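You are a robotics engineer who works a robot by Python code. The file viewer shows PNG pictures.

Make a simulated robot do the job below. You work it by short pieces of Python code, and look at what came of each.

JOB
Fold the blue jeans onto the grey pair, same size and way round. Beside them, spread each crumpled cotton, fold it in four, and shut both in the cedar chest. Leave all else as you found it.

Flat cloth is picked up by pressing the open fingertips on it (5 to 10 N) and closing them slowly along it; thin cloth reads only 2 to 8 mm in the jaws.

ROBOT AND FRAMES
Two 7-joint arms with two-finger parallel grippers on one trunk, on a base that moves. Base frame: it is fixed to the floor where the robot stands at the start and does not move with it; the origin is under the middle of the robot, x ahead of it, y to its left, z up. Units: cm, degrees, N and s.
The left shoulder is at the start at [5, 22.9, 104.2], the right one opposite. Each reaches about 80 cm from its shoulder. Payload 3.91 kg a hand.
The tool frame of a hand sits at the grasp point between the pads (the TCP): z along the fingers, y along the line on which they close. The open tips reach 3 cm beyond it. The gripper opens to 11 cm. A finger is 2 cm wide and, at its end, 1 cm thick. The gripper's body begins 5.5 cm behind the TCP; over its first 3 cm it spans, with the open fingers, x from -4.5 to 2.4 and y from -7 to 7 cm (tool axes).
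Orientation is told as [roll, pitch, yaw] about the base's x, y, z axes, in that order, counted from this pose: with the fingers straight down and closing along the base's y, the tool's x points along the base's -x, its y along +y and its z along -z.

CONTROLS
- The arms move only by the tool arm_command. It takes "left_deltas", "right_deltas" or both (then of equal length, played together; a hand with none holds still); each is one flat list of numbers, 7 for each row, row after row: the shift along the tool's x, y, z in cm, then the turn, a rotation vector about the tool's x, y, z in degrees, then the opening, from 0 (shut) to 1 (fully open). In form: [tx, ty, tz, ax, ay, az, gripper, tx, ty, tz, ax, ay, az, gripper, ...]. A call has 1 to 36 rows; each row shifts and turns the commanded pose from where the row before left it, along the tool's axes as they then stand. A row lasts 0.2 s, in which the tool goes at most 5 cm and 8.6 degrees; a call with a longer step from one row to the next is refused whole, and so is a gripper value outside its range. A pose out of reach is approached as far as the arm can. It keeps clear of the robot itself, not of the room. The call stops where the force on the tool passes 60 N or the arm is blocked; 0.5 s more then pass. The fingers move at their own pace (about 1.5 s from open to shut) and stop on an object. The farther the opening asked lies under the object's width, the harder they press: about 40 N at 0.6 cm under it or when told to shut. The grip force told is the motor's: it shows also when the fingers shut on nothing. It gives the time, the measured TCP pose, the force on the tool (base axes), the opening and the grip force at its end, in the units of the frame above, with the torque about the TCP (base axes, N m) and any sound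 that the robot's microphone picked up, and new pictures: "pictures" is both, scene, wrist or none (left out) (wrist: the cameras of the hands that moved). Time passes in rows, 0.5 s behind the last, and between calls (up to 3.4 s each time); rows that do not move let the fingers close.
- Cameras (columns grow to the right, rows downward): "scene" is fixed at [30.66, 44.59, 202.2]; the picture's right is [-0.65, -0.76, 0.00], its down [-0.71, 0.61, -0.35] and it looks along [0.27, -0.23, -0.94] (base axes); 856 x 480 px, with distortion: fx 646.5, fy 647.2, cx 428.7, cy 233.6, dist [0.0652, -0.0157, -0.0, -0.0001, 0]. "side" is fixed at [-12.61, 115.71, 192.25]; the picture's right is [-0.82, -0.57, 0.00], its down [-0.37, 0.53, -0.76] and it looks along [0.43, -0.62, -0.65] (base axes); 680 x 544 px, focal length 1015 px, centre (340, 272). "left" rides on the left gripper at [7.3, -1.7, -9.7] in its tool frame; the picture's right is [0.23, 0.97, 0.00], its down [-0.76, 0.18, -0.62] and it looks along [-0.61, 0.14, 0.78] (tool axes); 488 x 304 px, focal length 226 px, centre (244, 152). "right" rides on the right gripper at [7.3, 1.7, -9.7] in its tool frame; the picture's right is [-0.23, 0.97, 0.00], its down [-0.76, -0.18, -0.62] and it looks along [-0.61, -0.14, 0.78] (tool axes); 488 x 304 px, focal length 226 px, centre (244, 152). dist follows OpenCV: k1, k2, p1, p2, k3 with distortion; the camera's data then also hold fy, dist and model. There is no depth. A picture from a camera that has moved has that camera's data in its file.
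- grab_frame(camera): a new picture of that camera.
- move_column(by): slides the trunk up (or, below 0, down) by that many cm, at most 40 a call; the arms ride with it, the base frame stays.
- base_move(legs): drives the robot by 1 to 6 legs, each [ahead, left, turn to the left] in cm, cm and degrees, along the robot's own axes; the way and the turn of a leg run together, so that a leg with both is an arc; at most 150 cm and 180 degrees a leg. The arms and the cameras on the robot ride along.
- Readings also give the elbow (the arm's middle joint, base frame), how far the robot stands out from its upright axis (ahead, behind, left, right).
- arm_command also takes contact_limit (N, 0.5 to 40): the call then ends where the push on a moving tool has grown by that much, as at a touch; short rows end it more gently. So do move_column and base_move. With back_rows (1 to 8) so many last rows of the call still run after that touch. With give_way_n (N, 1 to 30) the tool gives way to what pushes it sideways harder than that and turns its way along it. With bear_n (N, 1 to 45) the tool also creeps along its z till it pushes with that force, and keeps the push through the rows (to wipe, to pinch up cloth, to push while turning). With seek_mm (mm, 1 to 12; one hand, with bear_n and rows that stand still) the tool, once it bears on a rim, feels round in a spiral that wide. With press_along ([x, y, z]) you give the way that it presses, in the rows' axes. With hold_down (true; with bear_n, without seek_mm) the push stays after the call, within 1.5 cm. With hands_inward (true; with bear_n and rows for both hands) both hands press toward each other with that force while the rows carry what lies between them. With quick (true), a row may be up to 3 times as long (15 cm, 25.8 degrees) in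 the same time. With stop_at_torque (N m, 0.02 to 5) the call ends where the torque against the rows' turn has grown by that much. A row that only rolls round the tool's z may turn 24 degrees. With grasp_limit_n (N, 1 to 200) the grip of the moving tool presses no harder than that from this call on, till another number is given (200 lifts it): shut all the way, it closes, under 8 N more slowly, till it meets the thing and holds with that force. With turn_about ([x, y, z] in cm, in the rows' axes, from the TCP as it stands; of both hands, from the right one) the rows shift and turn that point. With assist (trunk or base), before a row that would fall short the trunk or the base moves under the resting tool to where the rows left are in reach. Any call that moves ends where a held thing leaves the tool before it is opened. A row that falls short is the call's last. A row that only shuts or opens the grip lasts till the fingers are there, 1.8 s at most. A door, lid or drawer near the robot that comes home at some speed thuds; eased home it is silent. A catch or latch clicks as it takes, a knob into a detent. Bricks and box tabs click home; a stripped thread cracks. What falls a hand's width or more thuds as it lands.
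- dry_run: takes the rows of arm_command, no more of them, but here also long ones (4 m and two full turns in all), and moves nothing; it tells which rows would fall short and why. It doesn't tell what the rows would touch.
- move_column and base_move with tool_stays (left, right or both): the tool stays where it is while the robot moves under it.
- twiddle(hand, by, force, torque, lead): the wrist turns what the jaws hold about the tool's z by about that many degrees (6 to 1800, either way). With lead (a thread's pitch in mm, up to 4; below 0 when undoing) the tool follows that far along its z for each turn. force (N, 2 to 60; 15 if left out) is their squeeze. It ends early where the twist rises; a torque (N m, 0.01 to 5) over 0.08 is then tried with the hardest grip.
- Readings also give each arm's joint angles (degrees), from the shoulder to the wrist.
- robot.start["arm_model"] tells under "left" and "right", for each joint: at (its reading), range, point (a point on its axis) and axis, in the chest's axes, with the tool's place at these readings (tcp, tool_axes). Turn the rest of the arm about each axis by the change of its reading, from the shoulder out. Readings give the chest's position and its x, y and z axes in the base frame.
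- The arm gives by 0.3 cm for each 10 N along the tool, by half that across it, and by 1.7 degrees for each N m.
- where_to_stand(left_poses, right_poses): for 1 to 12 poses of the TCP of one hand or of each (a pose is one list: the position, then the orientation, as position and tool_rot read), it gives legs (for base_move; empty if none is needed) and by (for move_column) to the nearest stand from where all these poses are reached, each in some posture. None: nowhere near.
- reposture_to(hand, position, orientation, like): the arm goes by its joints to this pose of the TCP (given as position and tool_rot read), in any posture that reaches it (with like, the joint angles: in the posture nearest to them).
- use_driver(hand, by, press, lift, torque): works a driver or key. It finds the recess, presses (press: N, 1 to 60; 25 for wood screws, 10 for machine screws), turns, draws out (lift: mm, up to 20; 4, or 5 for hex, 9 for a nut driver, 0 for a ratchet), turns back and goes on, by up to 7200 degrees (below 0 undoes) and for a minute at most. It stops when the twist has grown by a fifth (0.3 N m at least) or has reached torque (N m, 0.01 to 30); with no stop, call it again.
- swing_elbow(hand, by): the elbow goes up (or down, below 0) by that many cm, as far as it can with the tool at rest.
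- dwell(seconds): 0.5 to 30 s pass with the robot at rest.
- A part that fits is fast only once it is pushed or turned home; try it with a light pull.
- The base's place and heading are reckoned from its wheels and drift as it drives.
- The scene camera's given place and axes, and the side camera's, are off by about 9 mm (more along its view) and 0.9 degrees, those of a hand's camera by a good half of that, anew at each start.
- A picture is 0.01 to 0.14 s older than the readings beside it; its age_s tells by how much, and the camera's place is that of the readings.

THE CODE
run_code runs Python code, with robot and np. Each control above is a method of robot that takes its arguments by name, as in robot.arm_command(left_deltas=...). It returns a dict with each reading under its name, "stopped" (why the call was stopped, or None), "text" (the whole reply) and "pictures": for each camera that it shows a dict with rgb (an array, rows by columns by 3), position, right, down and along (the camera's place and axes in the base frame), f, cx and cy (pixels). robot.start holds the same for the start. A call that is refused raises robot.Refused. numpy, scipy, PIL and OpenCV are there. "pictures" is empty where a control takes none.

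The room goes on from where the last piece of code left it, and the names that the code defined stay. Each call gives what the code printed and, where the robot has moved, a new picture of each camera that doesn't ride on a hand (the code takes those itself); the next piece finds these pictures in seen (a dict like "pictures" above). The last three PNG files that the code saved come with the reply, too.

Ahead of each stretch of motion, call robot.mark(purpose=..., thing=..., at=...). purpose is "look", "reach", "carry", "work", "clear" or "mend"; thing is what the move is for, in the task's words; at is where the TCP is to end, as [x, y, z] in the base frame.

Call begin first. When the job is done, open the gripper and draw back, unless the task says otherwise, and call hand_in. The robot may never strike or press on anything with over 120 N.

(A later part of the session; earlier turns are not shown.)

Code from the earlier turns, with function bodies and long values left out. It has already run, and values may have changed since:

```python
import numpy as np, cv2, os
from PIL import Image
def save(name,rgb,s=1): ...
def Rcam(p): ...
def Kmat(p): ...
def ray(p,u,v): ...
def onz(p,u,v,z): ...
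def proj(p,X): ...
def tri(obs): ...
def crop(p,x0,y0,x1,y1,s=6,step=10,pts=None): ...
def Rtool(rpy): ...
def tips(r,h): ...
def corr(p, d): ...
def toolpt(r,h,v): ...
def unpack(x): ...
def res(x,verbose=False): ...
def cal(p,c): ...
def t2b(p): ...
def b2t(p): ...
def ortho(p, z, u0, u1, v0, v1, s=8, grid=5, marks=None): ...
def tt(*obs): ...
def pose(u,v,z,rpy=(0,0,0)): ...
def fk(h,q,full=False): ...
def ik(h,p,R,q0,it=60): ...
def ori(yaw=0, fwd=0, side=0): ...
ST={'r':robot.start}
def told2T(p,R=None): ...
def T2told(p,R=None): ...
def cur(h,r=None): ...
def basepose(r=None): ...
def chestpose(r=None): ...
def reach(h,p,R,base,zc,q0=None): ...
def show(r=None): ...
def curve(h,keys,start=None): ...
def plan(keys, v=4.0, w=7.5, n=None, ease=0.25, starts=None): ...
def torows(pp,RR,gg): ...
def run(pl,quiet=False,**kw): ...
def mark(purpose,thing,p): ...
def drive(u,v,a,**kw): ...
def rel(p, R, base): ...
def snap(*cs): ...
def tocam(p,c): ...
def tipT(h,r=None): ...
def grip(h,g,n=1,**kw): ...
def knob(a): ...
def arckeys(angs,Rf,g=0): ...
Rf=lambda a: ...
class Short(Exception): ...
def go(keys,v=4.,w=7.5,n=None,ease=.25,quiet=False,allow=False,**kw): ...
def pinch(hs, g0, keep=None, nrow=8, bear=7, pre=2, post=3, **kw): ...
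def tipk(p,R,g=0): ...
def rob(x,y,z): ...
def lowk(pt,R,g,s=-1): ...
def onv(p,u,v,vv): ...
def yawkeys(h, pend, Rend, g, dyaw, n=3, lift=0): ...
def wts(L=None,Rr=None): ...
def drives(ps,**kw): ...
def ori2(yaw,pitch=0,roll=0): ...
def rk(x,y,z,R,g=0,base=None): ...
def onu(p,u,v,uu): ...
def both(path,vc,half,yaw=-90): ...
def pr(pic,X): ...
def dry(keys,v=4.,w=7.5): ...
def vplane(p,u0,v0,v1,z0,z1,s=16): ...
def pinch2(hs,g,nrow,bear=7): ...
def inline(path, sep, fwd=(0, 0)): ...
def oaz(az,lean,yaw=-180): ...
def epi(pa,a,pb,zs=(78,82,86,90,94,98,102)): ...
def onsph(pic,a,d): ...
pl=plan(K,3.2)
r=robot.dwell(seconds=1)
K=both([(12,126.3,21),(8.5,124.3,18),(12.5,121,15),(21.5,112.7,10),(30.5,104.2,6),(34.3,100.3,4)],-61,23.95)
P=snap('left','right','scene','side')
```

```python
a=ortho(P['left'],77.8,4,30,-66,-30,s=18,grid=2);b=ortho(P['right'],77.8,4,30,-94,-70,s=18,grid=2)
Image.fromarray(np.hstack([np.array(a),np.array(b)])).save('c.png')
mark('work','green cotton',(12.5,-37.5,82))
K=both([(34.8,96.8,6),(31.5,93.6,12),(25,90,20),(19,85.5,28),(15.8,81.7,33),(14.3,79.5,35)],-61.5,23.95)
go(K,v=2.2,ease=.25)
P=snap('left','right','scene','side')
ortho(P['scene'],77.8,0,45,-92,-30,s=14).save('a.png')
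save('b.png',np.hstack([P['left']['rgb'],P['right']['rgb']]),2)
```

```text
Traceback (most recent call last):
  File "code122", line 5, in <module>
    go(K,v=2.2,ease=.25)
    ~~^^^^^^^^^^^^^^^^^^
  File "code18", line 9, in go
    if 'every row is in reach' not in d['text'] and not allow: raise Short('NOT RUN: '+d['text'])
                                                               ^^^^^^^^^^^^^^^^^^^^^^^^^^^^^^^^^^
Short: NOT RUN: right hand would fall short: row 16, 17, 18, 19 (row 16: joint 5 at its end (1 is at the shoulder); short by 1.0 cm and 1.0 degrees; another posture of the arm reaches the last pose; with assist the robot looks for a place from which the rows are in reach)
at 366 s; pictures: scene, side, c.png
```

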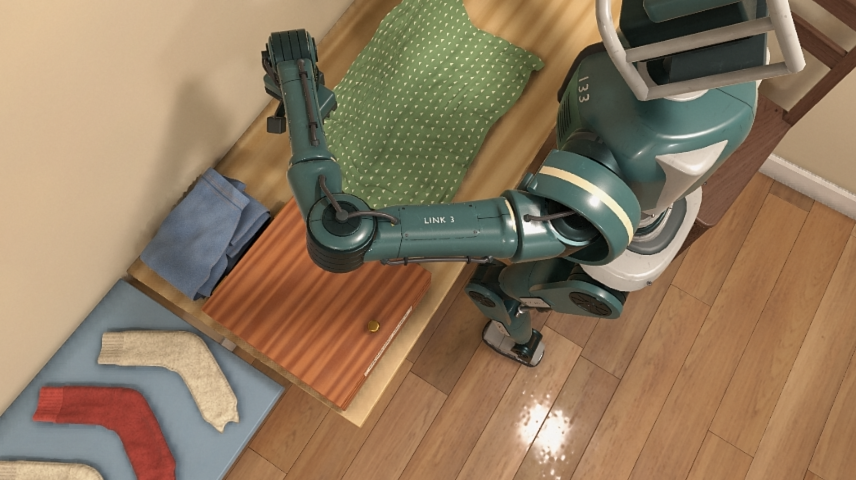

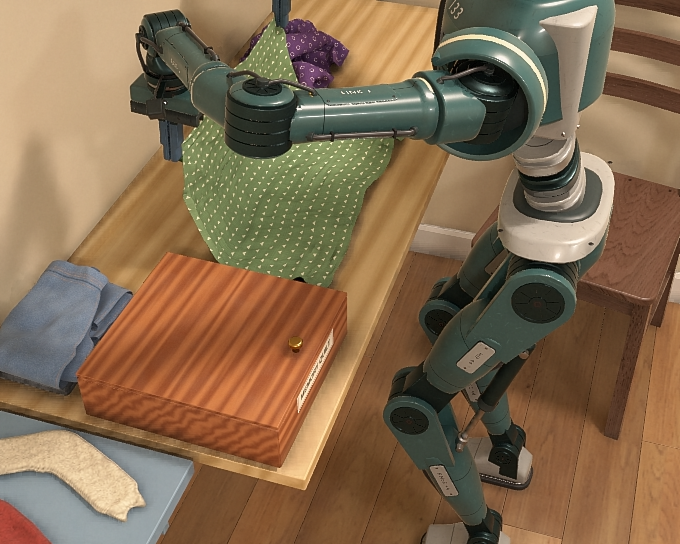

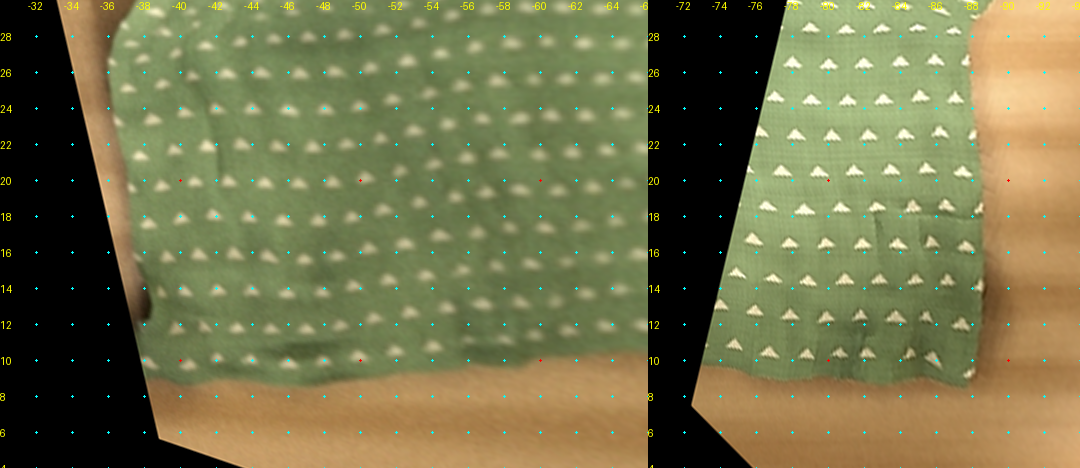

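```python
for f in(28,24,20,16):
    K=both([(34.8,96.8,6),(31.5,93.6,10),(25,90,.6*f+3),(19,85.5,.85*f),(15.8,81.7,f),(14.2,79.4,f)],-61.5,23.95)
    d=dry(K,2.2)
    if 'every row' in d['text']: break
print(f)
go(K,v=2.2,ease=.25)
P=snap('left','right','scene','side')
ortho(P['scene'],77.8,0,45,-92,-30,s=14).save('a.png')
save('b.png',np.hstack([P['left']['rgb'],P['right']['rgb']]),2)
ortho(P['side'],77.8,0,45,-92,-30,s=14).save('c.png')
```

```text
20 right hand would fall short: row 18 (row 18: joint 5 at its end (1 is at the shoulder); short by 0.7 cm and 0.0 degrees; another posture of the arm reaches the last pose; with assist the robot looks for a place from which the rows are in reach)
20 every row is in reach
24
t 370.4 stopped: None base [-18.6 -60.2   0.3] chest z 119.26
  left [ 12.98 -37.73  82.24] z [ 0.4  -0.01 -0.92] y [0.92 0.   0.4 ] F [ 0.2 -0.1  0.4] open 0.18 grip 40.2 q [73.7, 61.3, -122.9, 134.4, 22.0, -64.7, 6.1] elb [  1. -11. 114.]
  right [ 12.93 -85.43  82.08] z [ 0.41  0.01 -0.91] y [ 0.91 -0.    0.41] F [0.6 0.2 0.4] open 0.18 grip 39.4 q [72.0, 67.2, -122.1, 134.6, -160.2, 61.8, 3.3] elb [  -1. -111.  114.]
  left joints allow a turn about the tool's z of [190.0, -260.0]
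  right joints allow a turn about the tool's z of [180.0, -190.0]
  stops so far 1
at 371 s; pictures: scene, side, a.png, b.png, c.png
```

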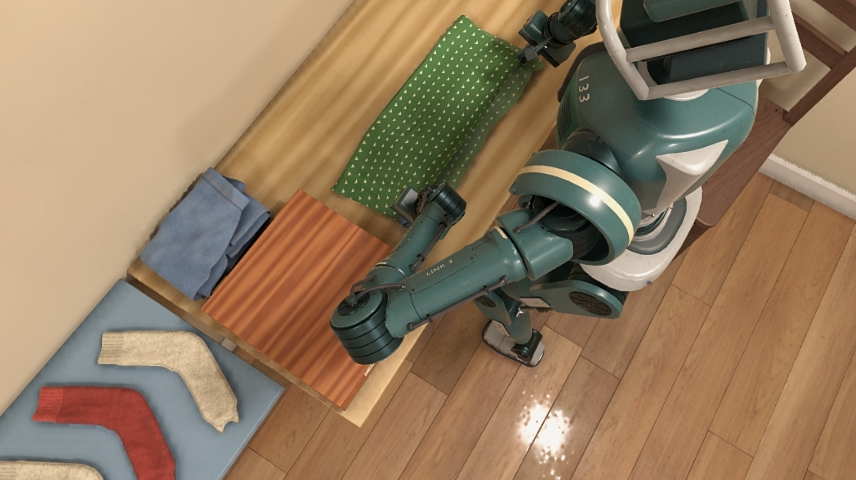

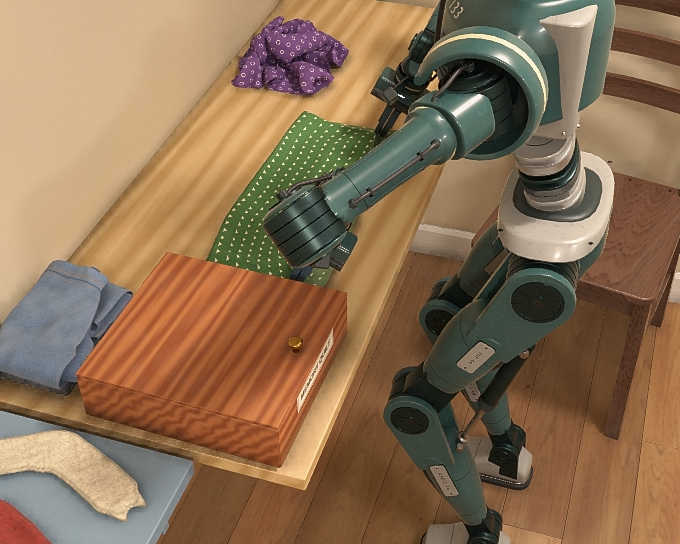

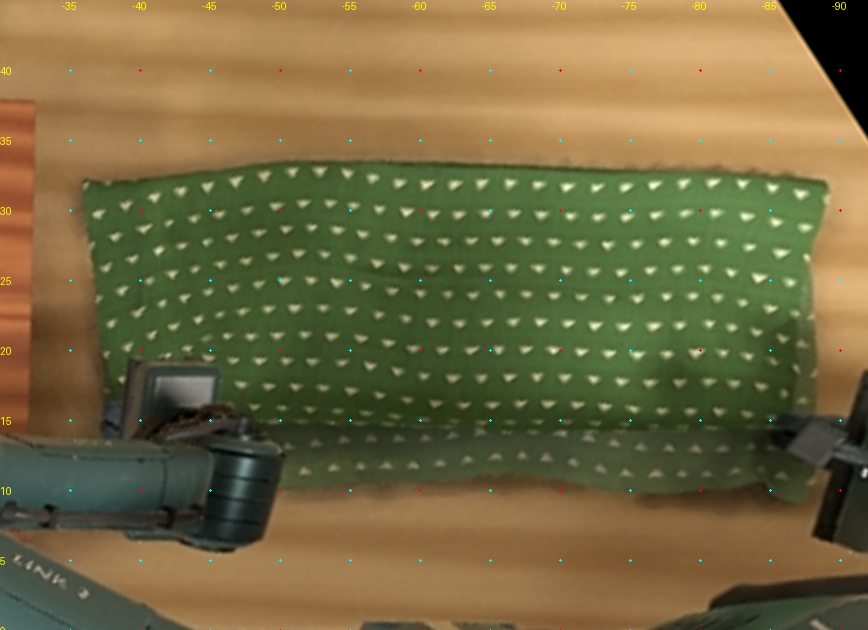

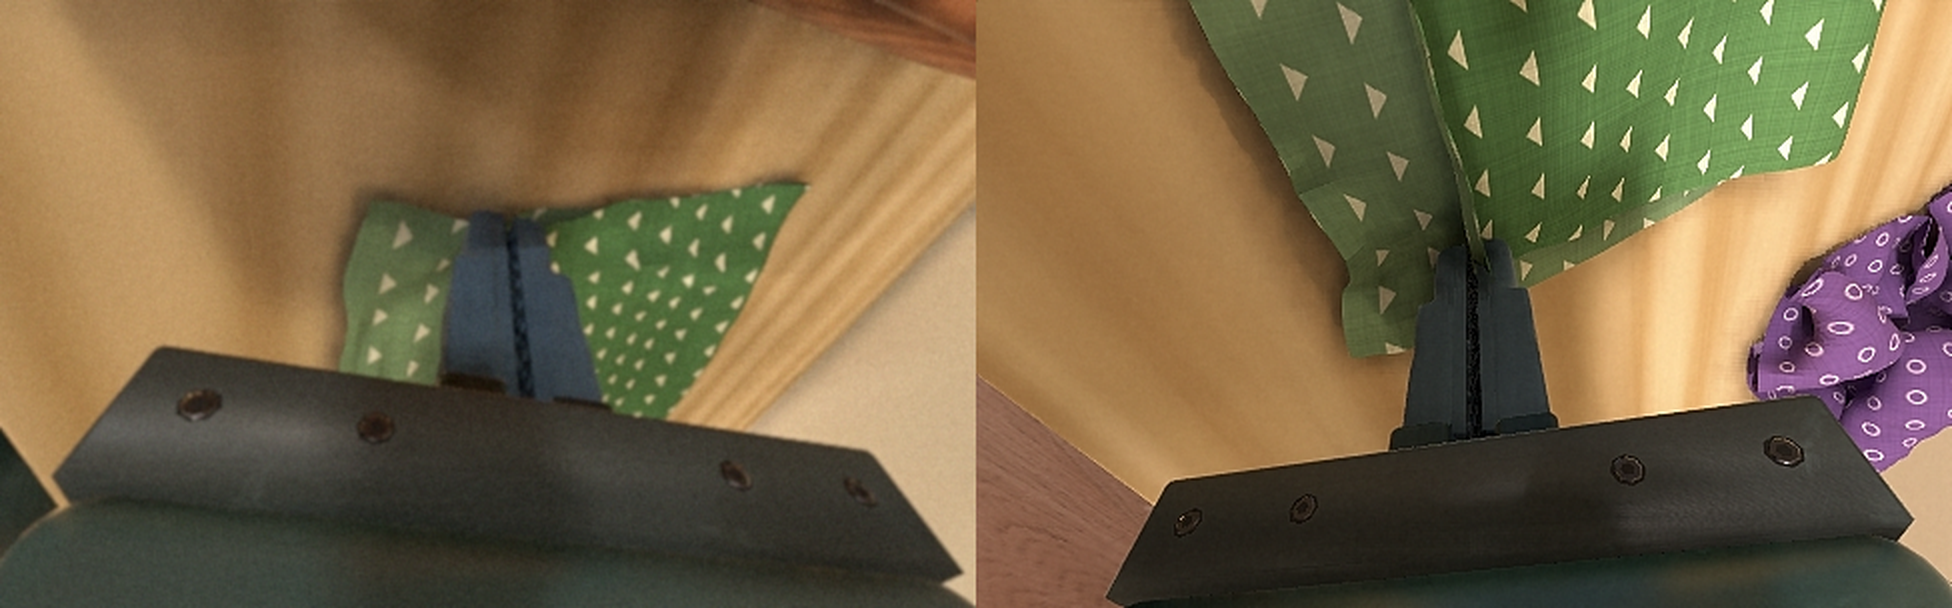

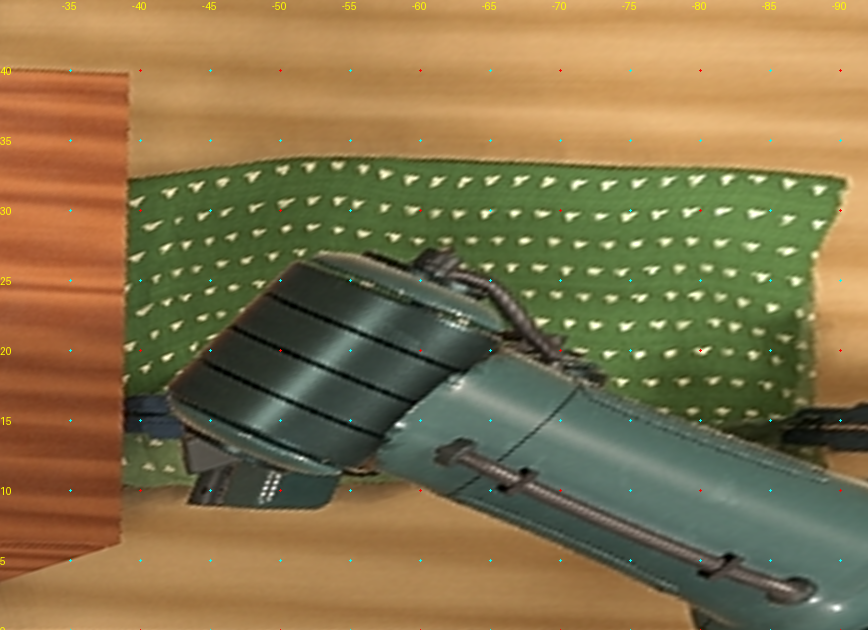

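```python
K={'left':[tipk([11.9,-37.5,79.0],ori(-90,20))],'right':[tipk([13.0,-85.5,79.1],ori(-90,19))]}
go(K,v=.8,ease=.2)
P=snap('scene')
ortho(P['scene'],77.8,0,45,-92,-30,s=14).save('a.png')
```

```text
t 371.8 stopped: None base [-18.6 -60.2   0.3] chest z 119.26
  left [ 10.85 -37.5   81.85] z [ 0.35  0.   -0.94] y [0.94 0.   0.35] F [ 0.4 -0.7  0.2] open 0.18 grip 40.1 q [72.7, 62.1, -123.6, 136.1, 23.3, -65.9, 5.9] elb [  1. -10. 113.]
  right [ 12.08 -85.5   81.93] z [ 0.33 -0.   -0.95] y [0.95 0.   0.33] F [0.7 1.2 0. ] open 0.18 grip 40.0 q [73.6, 66.8, -122.0, 134.3, -152.3, 62.2, -0.4] elb [  -0. -111.  114.]
  left joints allow a turn about the tool's z of [190.0, -260.0]
  right joints allow a turn about the tool's z of [190.0, -180.0]
  stops so far 1
at 372 s; pictures: scene, side, a.png
```

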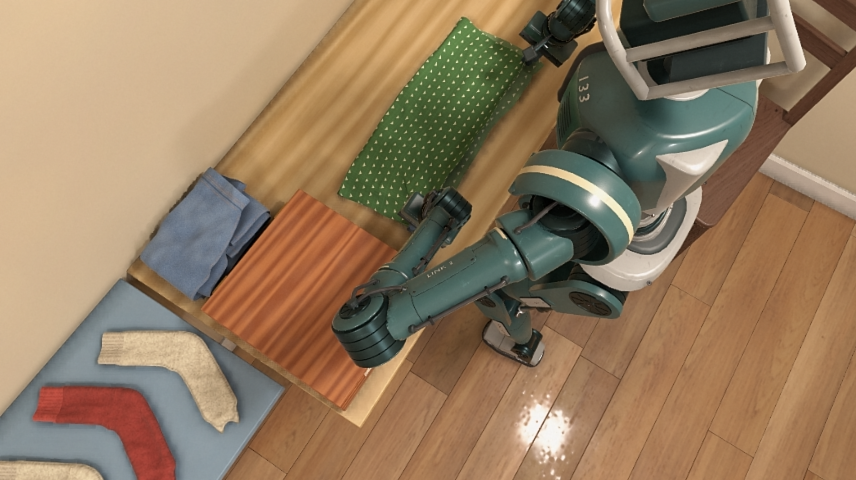

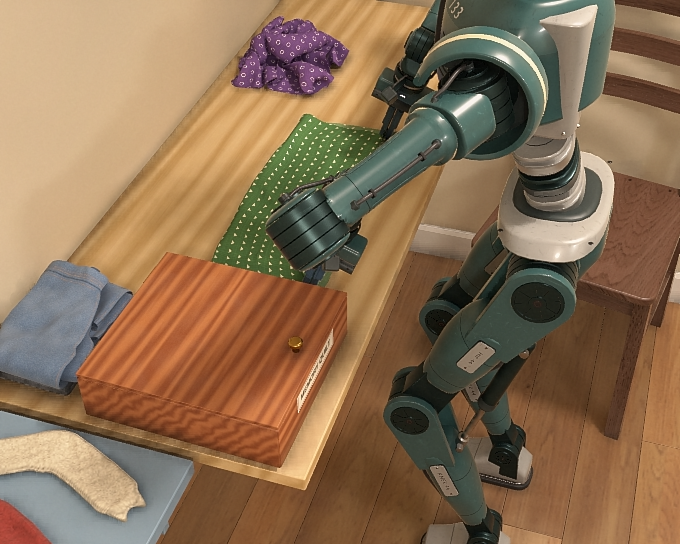

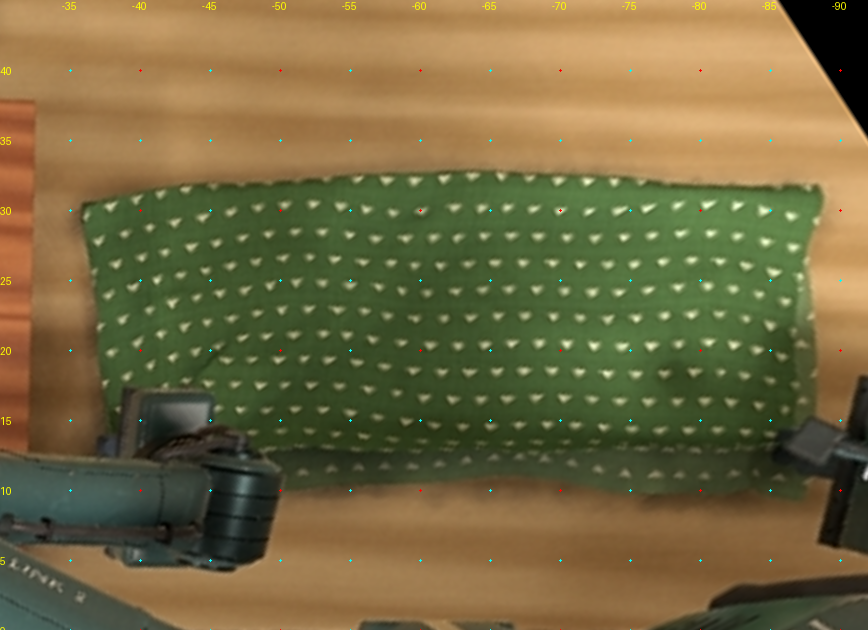

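```python
mark('clear','green cotton',(10.5,-37.5,87))
K={}
for h in('left','right'):
    p,R0=cur(h);t=p+3*R0[:,2]
    K[h]=[tipk(t+[-.4,0,.1],R0,.14),tipk(t+[-.8,0,.5],ori(-90,17),.28),tipk(t+[-1,0,4.5],ori(-90,10),.3)]
go(K,v=1.3,ease=.15,quiet=True)
mark('reach','cedar chest lid',(6.4,-15.5,94))
Rk=Rf(95)
K={'left':[tipk([10,-32,91],ori(-60,2),.33),tipk([7.2,-20,93],ori(-15,1),.36),tipk([6.4,-15.5,91.5],Rk,.36)],
   'right':[tipk([18,-81,88],ori(-65,3),.3),tipk([27,-69,88.5],ori(-20,0),.3),tipk([31,-62.5,87],ori(0),.3)]}
go(K,v=3.6)
P=snap('left','right','scene','side')
ortho(P['scene'],77.8,0,45,-92,-30,s=14).save('a.png')
ortho(P['left'],88.6,0,14,-23,-8,s=50,grid=1,marks=list(tipT('left'))+[knob(95)]).save('b.png')
ortho(P['right'],77.8,20,40,-90,-40,s=20,grid=2,marks=tipT('right')).save('c.png');print(knob(95))
```

```text
t 377.4 stopped: None base [-18.6 -60.2   0.3] chest z 119.2
  left [  6.36 -15.37  94.44] z [ 0.02 -0.   -1.  ] y [ 0.03  1.   -0.  ] F [ 0.2 -0.2  0.3] open 3.8 grip 0.0 q [99.4, 111.1, -109.4, 127.9, 80.7, -82.5, 15.8] elb [-23.  -8. 117.]
  right [ 31.05 -62.47  89.91] z [-0.01 -0.   -1.  ] y [ 0.  1. -0.] F [ 0.4 -0.   0.1] open 3.18 grip 0.1 q [87.7, 12.0, -106.1, 76.8, -88.1, 73.7, -114.7] elb [ 17. -87. 117.]
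  left joints allow a turn about the tool's z of [190.0, -150.0]
  right joints allow a turn about the tool's z of [290.0, -50.0]
  stops so far 1
[  6.46533417 -15.43844211  88.12372661]
at 377 s; pictures: scene, side, a.png, b.png, c.png
```

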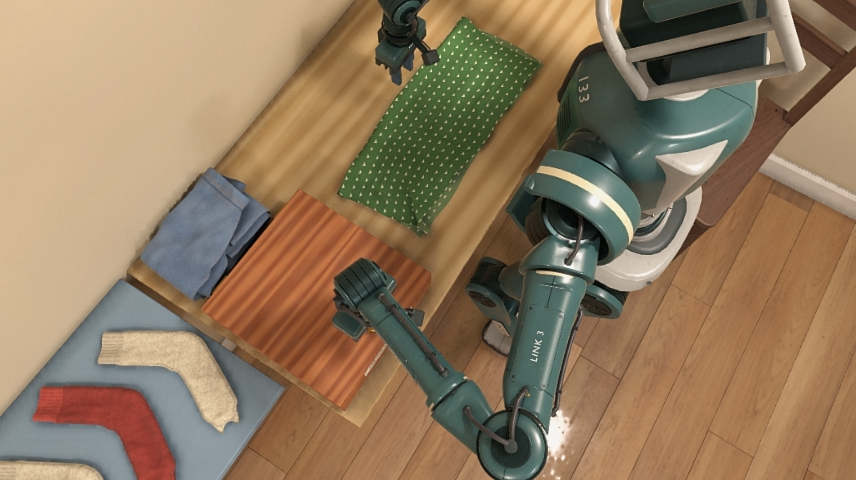

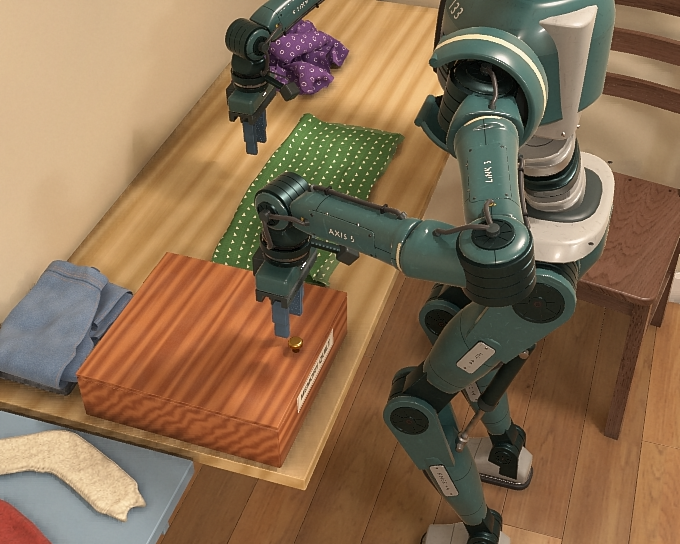

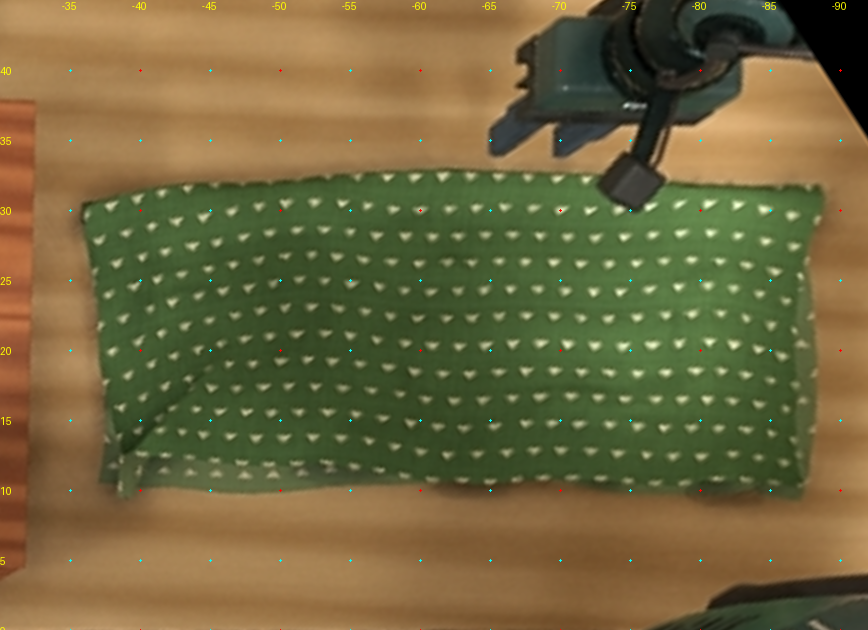

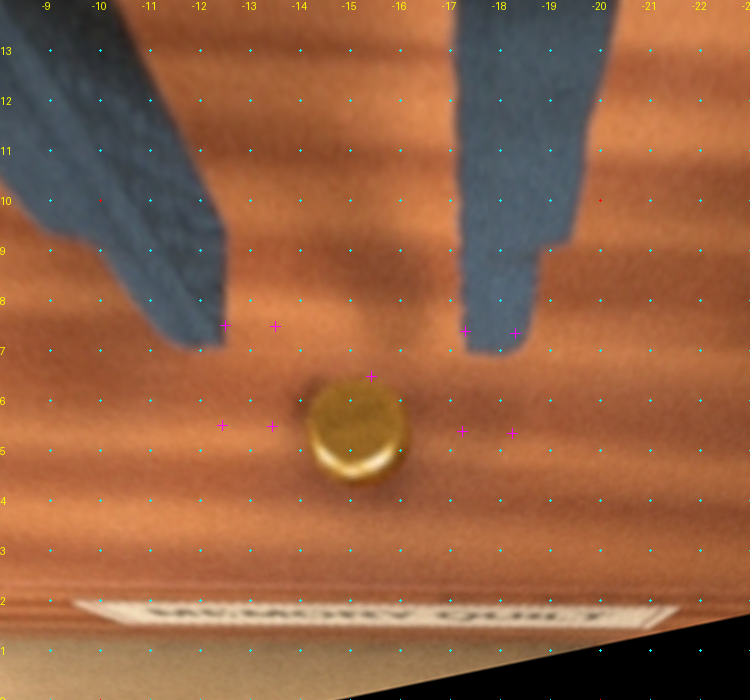

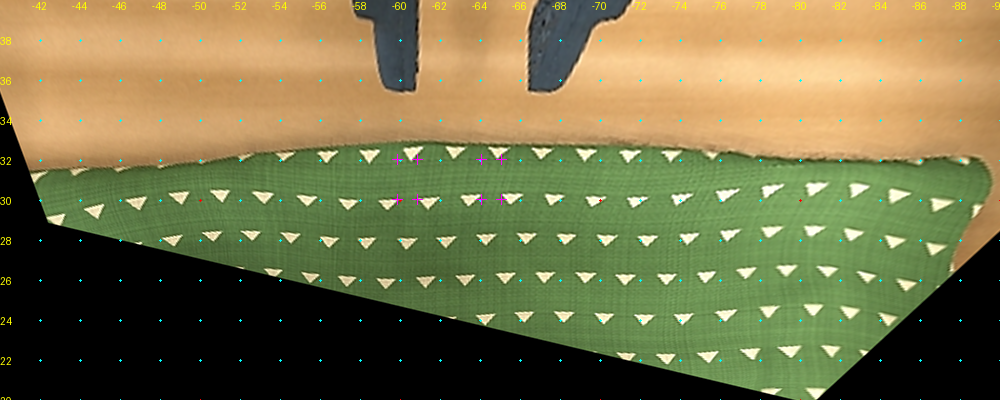

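```python
print(tt((P['side'],295.3,342.5),(P['scene'],373.3,326)))
crop(P['side'],260,290,320,360,s=13,pts=pr(P['side'],list(tipT('left'))+[knob(95)])).save('a.png')
crop(P['left'],190,70,330,160,s=8,pts=pr(P['left'],list(tipT('left'))+[knob(95)])).save('b.png')
crop(P['scene'],370,50,430,100,s=14,pts=pr(P['scene'],list(tipT('right')))).save('c.png')
```

```text
(array([  6.5, -15.1,  88. ]), [0.01, 0.01])
at 377 s; pictures: a.png, b.png, c.png
```

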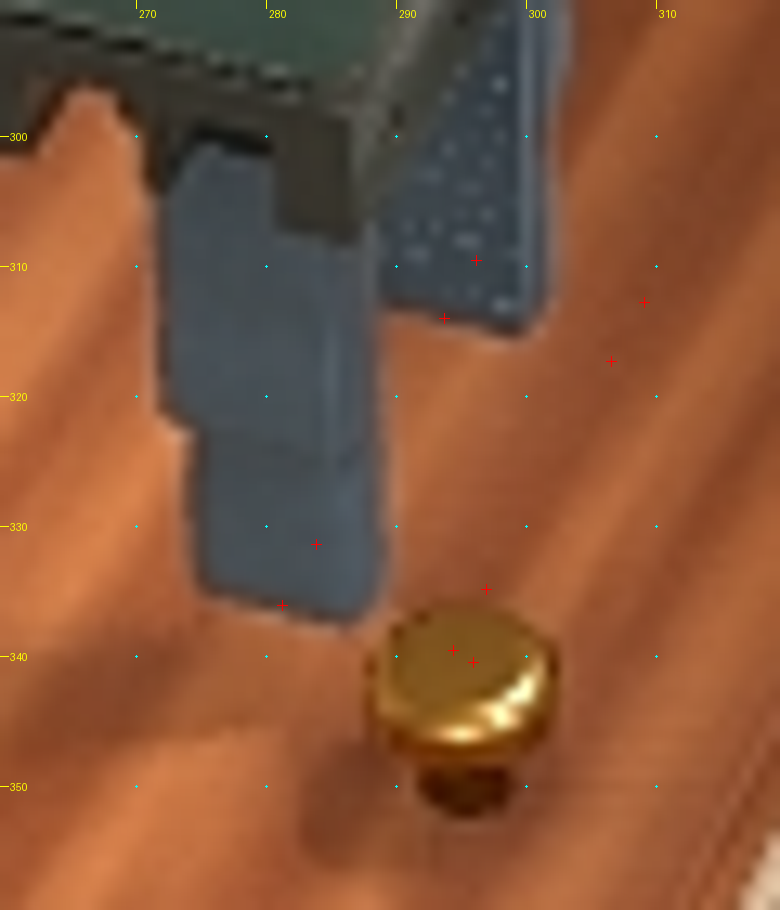

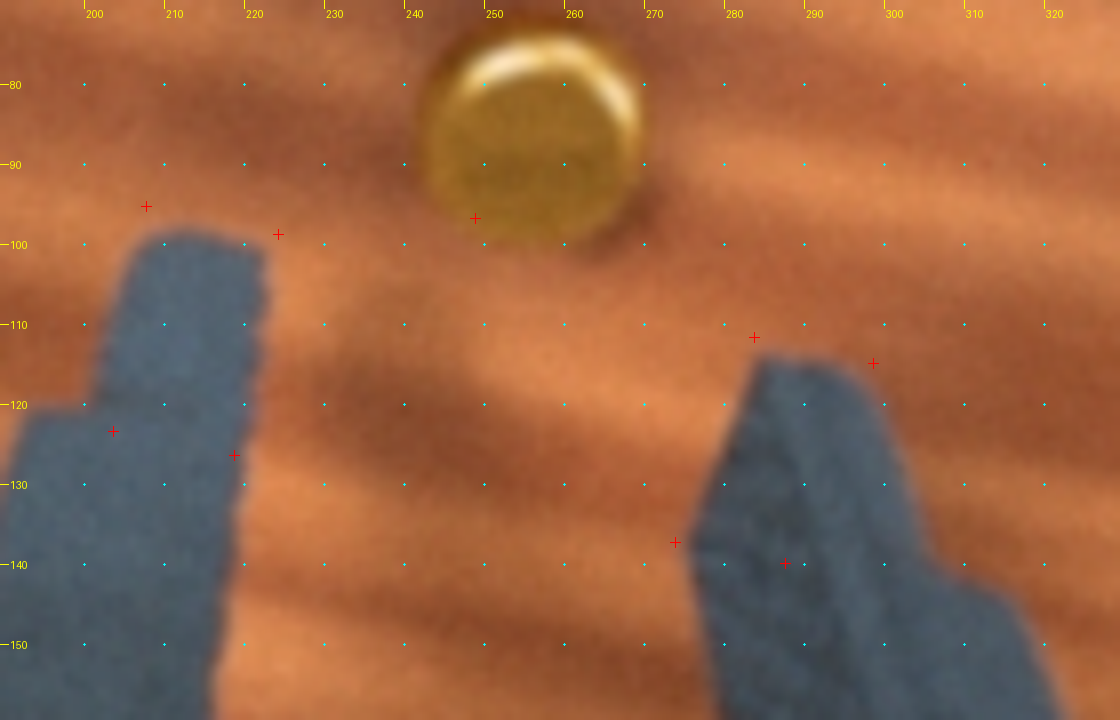

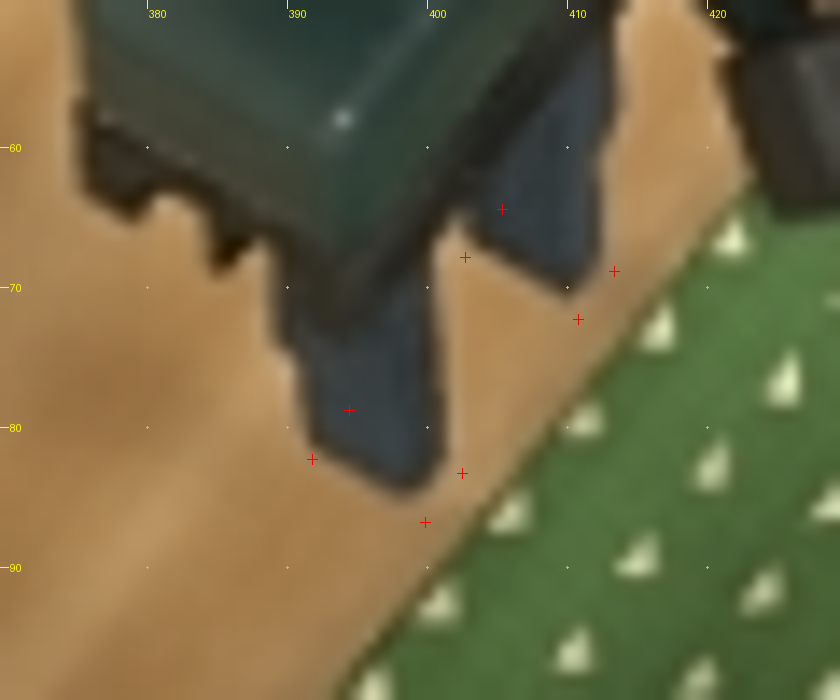

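```python
def lidkeys(angs,off0=np.array([-.9,.27,0]),off1=np.array([-.3,0,0]),g=0):
    return [(k[0]+off1+(off0-off1)*a/95,k[1],g) for k,a in zip(arckeys(angs,Rf),angs)]
k=lidkeys([95],g=.36)[0]
go({'left':[(k[0]+[0,0,2],k[1],.36),k]},v=1.6,ease=.3,quiet=True)
grip(['left'],0.,n=2,grasp_limit_n=12)
mark('work','cedar chest lid',(19,-15.7,111))
K={'left':lidkeys([90,82,72,62,52,45])}
go(K,v=2.4,ease=.25)
P=snap('left')
save('a.png',P['left']['rgb'],2)
```

```text
t 380.6 stopped: None base [-18.6 -60.2   0.3] chest z 119.2
  left [  5.52 -15.16  90.04] z [ 0.01  0.01 -1.  ] y [0.02 1.   0.01] F [-1.1  2.5  0.8] open 2.16 grip 11.3 q [95.2, 110.0, -115.7, 126.4, 75.2, -73.8, 17.3] elb [-23.  -7. 117.]
  right [ 31.05 -62.47  89.92] z [-0.01 -0.   -1.  ] y [ 0.  1. -0.] F [0.7 0.1 0.2] open 3.18 grip 0.0 q [87.7, 12.1, -106.1, 76.9, -88.1, 73.7, -114.7] elb [ 17. -87. 117.]
  left_mean force [-0.27, 0.84, 0.43]
  right_mean force [0.45, 0.3, 0.23]
  left joints allow a turn about the tool's z of [190.0, -160.0]
  stops so far 1
t 383.7 stopped: None base [-18.6 -60.2   0.3] chest z 119.29
  left [ 17.56 -15.48 110.91] z [ 0.02 -0.01 -1.  ] y [ 0.03  1.   -0.01] F [-4.   3.6  3.9] open 2.16 grip 11.3 q [107.9, 86.1, -89.1, 106.6, 96.7, -106.7, 19.6] elb [-10.  -6. 121.]
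  right [ 31.02 -62.47  89.95] z [-0.01 -0.   -1.  ] y [ 0.  1. -0.] F [ 0.2 -0.1  0.3] open 3.18 grip 0.1 q [87.7, 12.0, -106.1, 76.8, -88.2, 73.6, -114.7] elb [ 17. -87. 117.]
  left joints allow a turn about the tool's z of [190.0, -150.0]
  stops so far 1
at 384 s; pictures: scene, side, a.png
```

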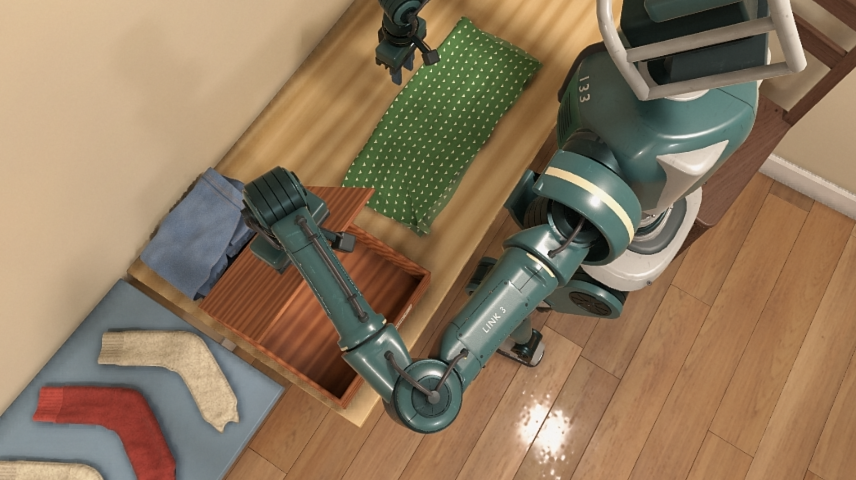

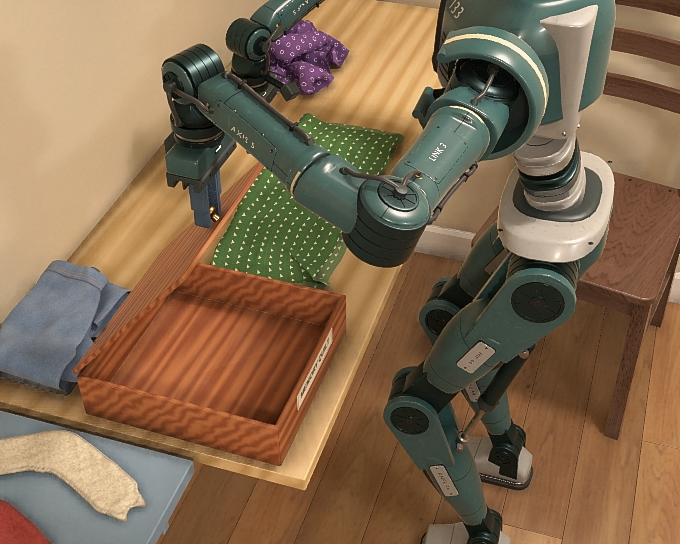

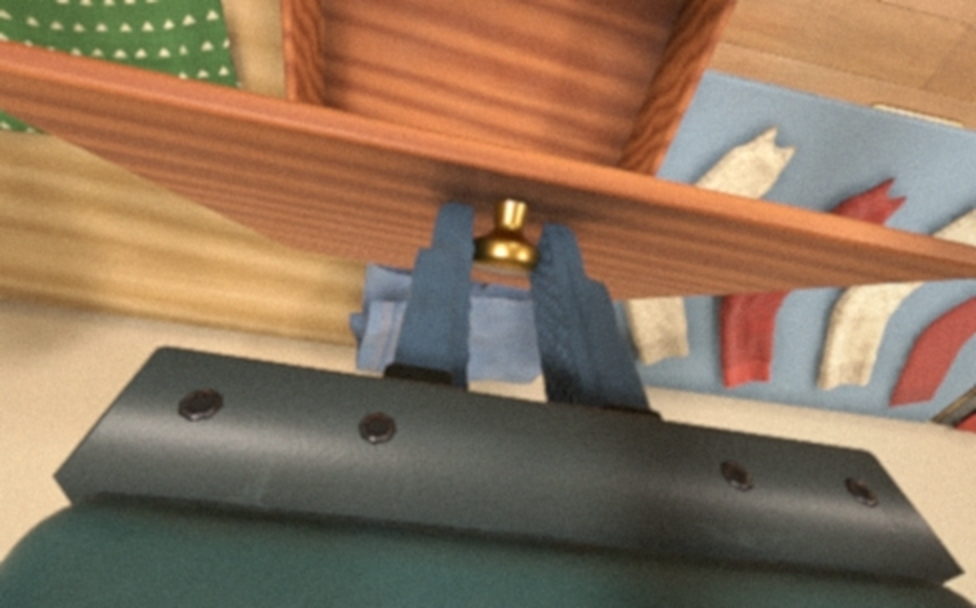

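```python
mark('work','cedar chest lid',(39.2,-16,115.7))
kw=dict(off0=np.array([-1.2,.6,.2]),off1=np.array([-.5,.35,.3]))
go({'left':lidkeys([38,30,22,14,8,4],**kw)},v=2.4,ease=.3)
r=go({'left':lidkeys([2,0,-1.5],**kw)},v=.6,ease=0,contact_limit=4)
P=snap('left')
save('a.png',P['left']['rgb'],2)
```

```text
t 386.6 stopped: None base [-18.6 -60.2   0.3] chest z 119.35
  left [ 37.13 -15.99 116.06] z [ 0.02  0.05 -1.  ] y [0.01 1.   0.05] F [0.  4.2 3.1] open 2.16 grip 11.4 q [107.5, 46.0, -90.7, 50.9, 88.8, -106.1, 3.4] elb [  8. -16. 126.]
  right [ 31.05 -62.46  89.94] z [-0.01 -0.   -1.  ] y [ 0.  1. -0.] F [0.  0.1 0.1] open 3.18 grip 0.1 q [87.6, 12.0, -106.1, 76.8, -88.2, 73.5, -114.7] elb [ 17. -87. 117.]
  left joints allow a turn about the tool's z of [170.0, -160.0]
  stops so far 1
t 388.4 stopped: stopped in row 5 (left hand): the force on the tool changed by as much as was asked; the commanded pose now lies on the row's line, as far along as the tool got base [-18.6 -60.2   0.3] chest z 119.35
  left [ 39.27 -16.05 115.78] z [ 0.02  0.05 -1.  ] y [-0.    1.    0.05] F [0.8 1.5 2.5] open 2.16 grip 11.2 q [106.4, 40.7, -90.4, 41.1, 87.6, -104.8, -0.6] elb [ 10. -18. 126.]
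  right [ 31.05 -62.49  89.93] z [-0.01 -0.   -1.  ] y [ 0.  1. -0.] F [0.4 0.3 0. ] open 3.18 grip 0.1 q [87.6, 12.0, -106.1, 76.8, -88.2, 73.5, -114.7] elb [ 17. -87. 117.]
  left joints allow a turn about the tool's z of [170.0, -170.0]
  stops so far 1
  stopped in row 5 (left hand) the force on the tool changed by as much as was asked; the commanded pose now lies on the row's line, as far along as the tool got
at 388 s; pictures: scene, side, a.png
```

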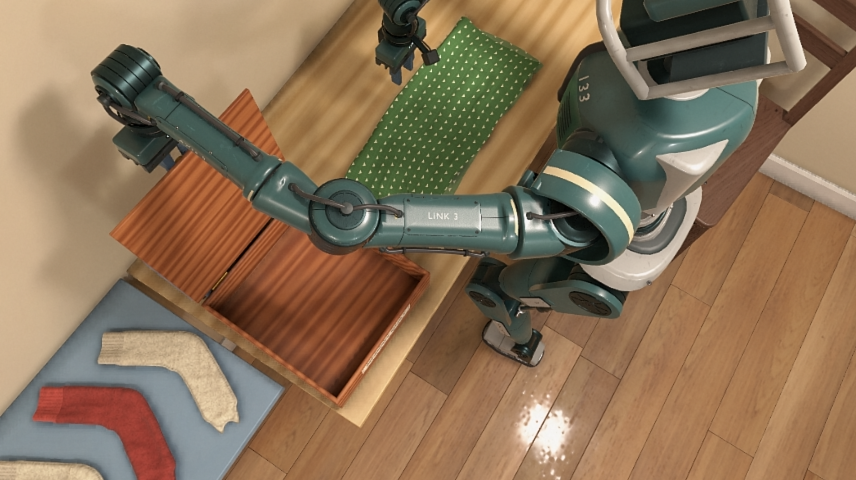

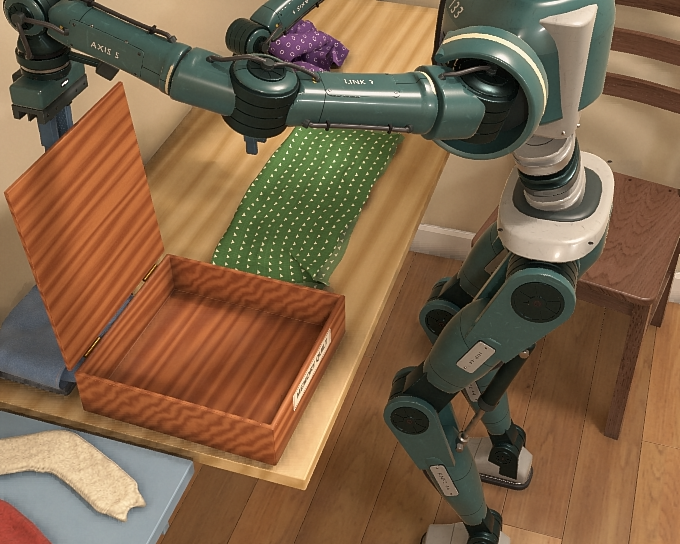

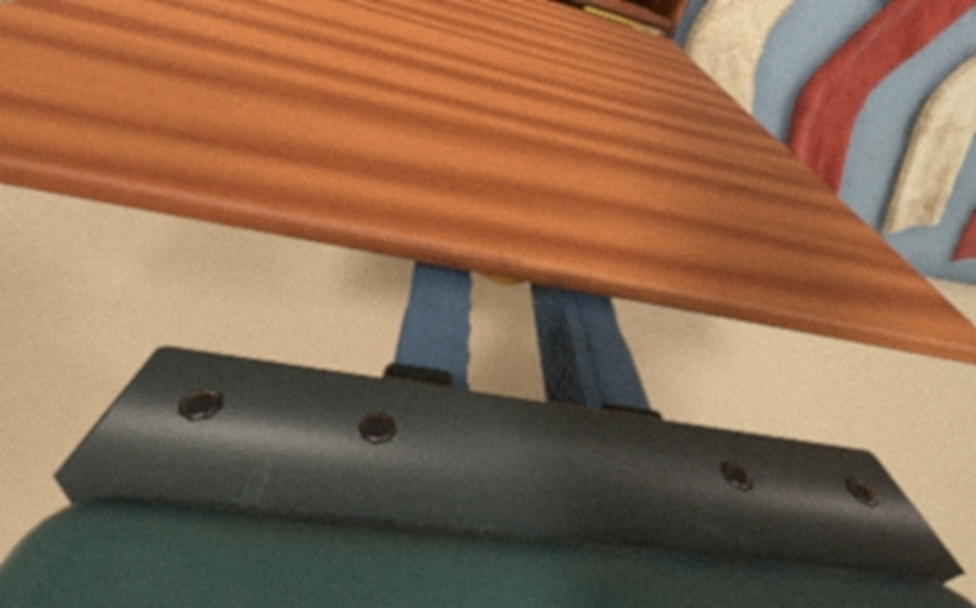

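```python
mark('clear','cedar chest lid',(39,-16,123))
grip(['left'],.36,n=1,grasp_limit_n=200)
p,R0=cur('left');t=p+3*R0[:,2];G=.68
pr_=cur('right')[0]-[0,0,3]
K={'left':[tipk(t+[.1,0,3.5],R0,.36),tipk(t+[-1,-1,7.5],ori(0,6,6),.36),tipk([31,-24,121],ori(0,10,4),.4),tipk([18,-44,108],ori(0,4),.5),tipk([12.3,-59,91],ori(0),G),tipk([11.9,-62.4,83.5],ori(0),G)],
   'right':[tipk(pr_,ori(0),.3)]*4+[tipk([31.3,-62.4,85.5],ori(0),.55),tipk([31.4,-62.4,83.5],ori(0),G)]}
dry(K)
mark('reach','green cotton',(11.9,-62.4,86.5))
go(K,v=4,ease=.25)
P=snap('left','right','scene','side')
a=ortho(P['left'],78,5,21,-74,-50,s=30,grid=1,marks=tipT('left'));b=ortho(P['right'],78,24,40,-74,-50,s=30,grid=1,marks=tipT('right'))
Image.fromarray(np.vstack([np.array(b),np.array(a)])).save('a.png')
save('b.png',P['left']['rgb'],3)
ortho(P['scene'],85.4,-2,40,-36,4,s=20,grid=2).save('c.png')
```

```text
t 388.9 stopped: None base [-18.6 -60.2   0.3] chest z 119.34
  left [ 39.27 -16.06 115.67] z [ 0.02  0.05 -1.  ] y [-0.    1.    0.05] F [0.1 0.2 0. ] open 3.96 grip 0.0 q [106.3, 40.8, -90.4, 41.4, 87.7, -104.7, -0.5] elb [ 10. -18. 126.]
  right [ 31.06 -62.48  89.92] z [-0.01 -0.   -1.  ] y [ 0.  1. -0.] F [0.5 0.4 0. ] open 3.18 grip 0.1 q [87.6, 12.0, -106.1, 76.8, -88.2, 73.5, -114.7] elb [ 17. -87. 117.]
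  left_mean force [0.1, 0.64, 0.98]
  right_mean force [0.34, 0.52, 0.08]
  left joints allow a turn about the tool's z of [170.0, -170.0]
  stops so far 1
26 every row is in reach
t 394.6 stopped: None base [-18.6 -60.2   0.3] chest z 119.35
  left [ 12.02 -62.48  86.34] z [-0.  0. -1.] y [-0.01  1.    0.  ] F [0.1 0.3 0.2] open 7.56 grip 0.0 q [85.5, 8.2, -112.8, 109.8, 77.5, -69.9, 104.7] elb [ 17. -34. 116.]
  right [ 31.43 -62.44  86.52] z [ 0.  0. -1.] y [0. 1. 0.] F [ 0.7 -0.2  0.2] open 7.42 grip 0.0 q [84.1, 10.7, -107.6, 73.3, -90.4, 70.4, -115.9] elb [ 17. -86. 116.]
  left joints allow a turn about the tool's z of [270.0, -70.0]
  right joints allow a turn about the tool's z of [280.0, -50.0]
  stops so far 1
at 395 s; pictures: scene, side, a.png, b.png, c.png
```

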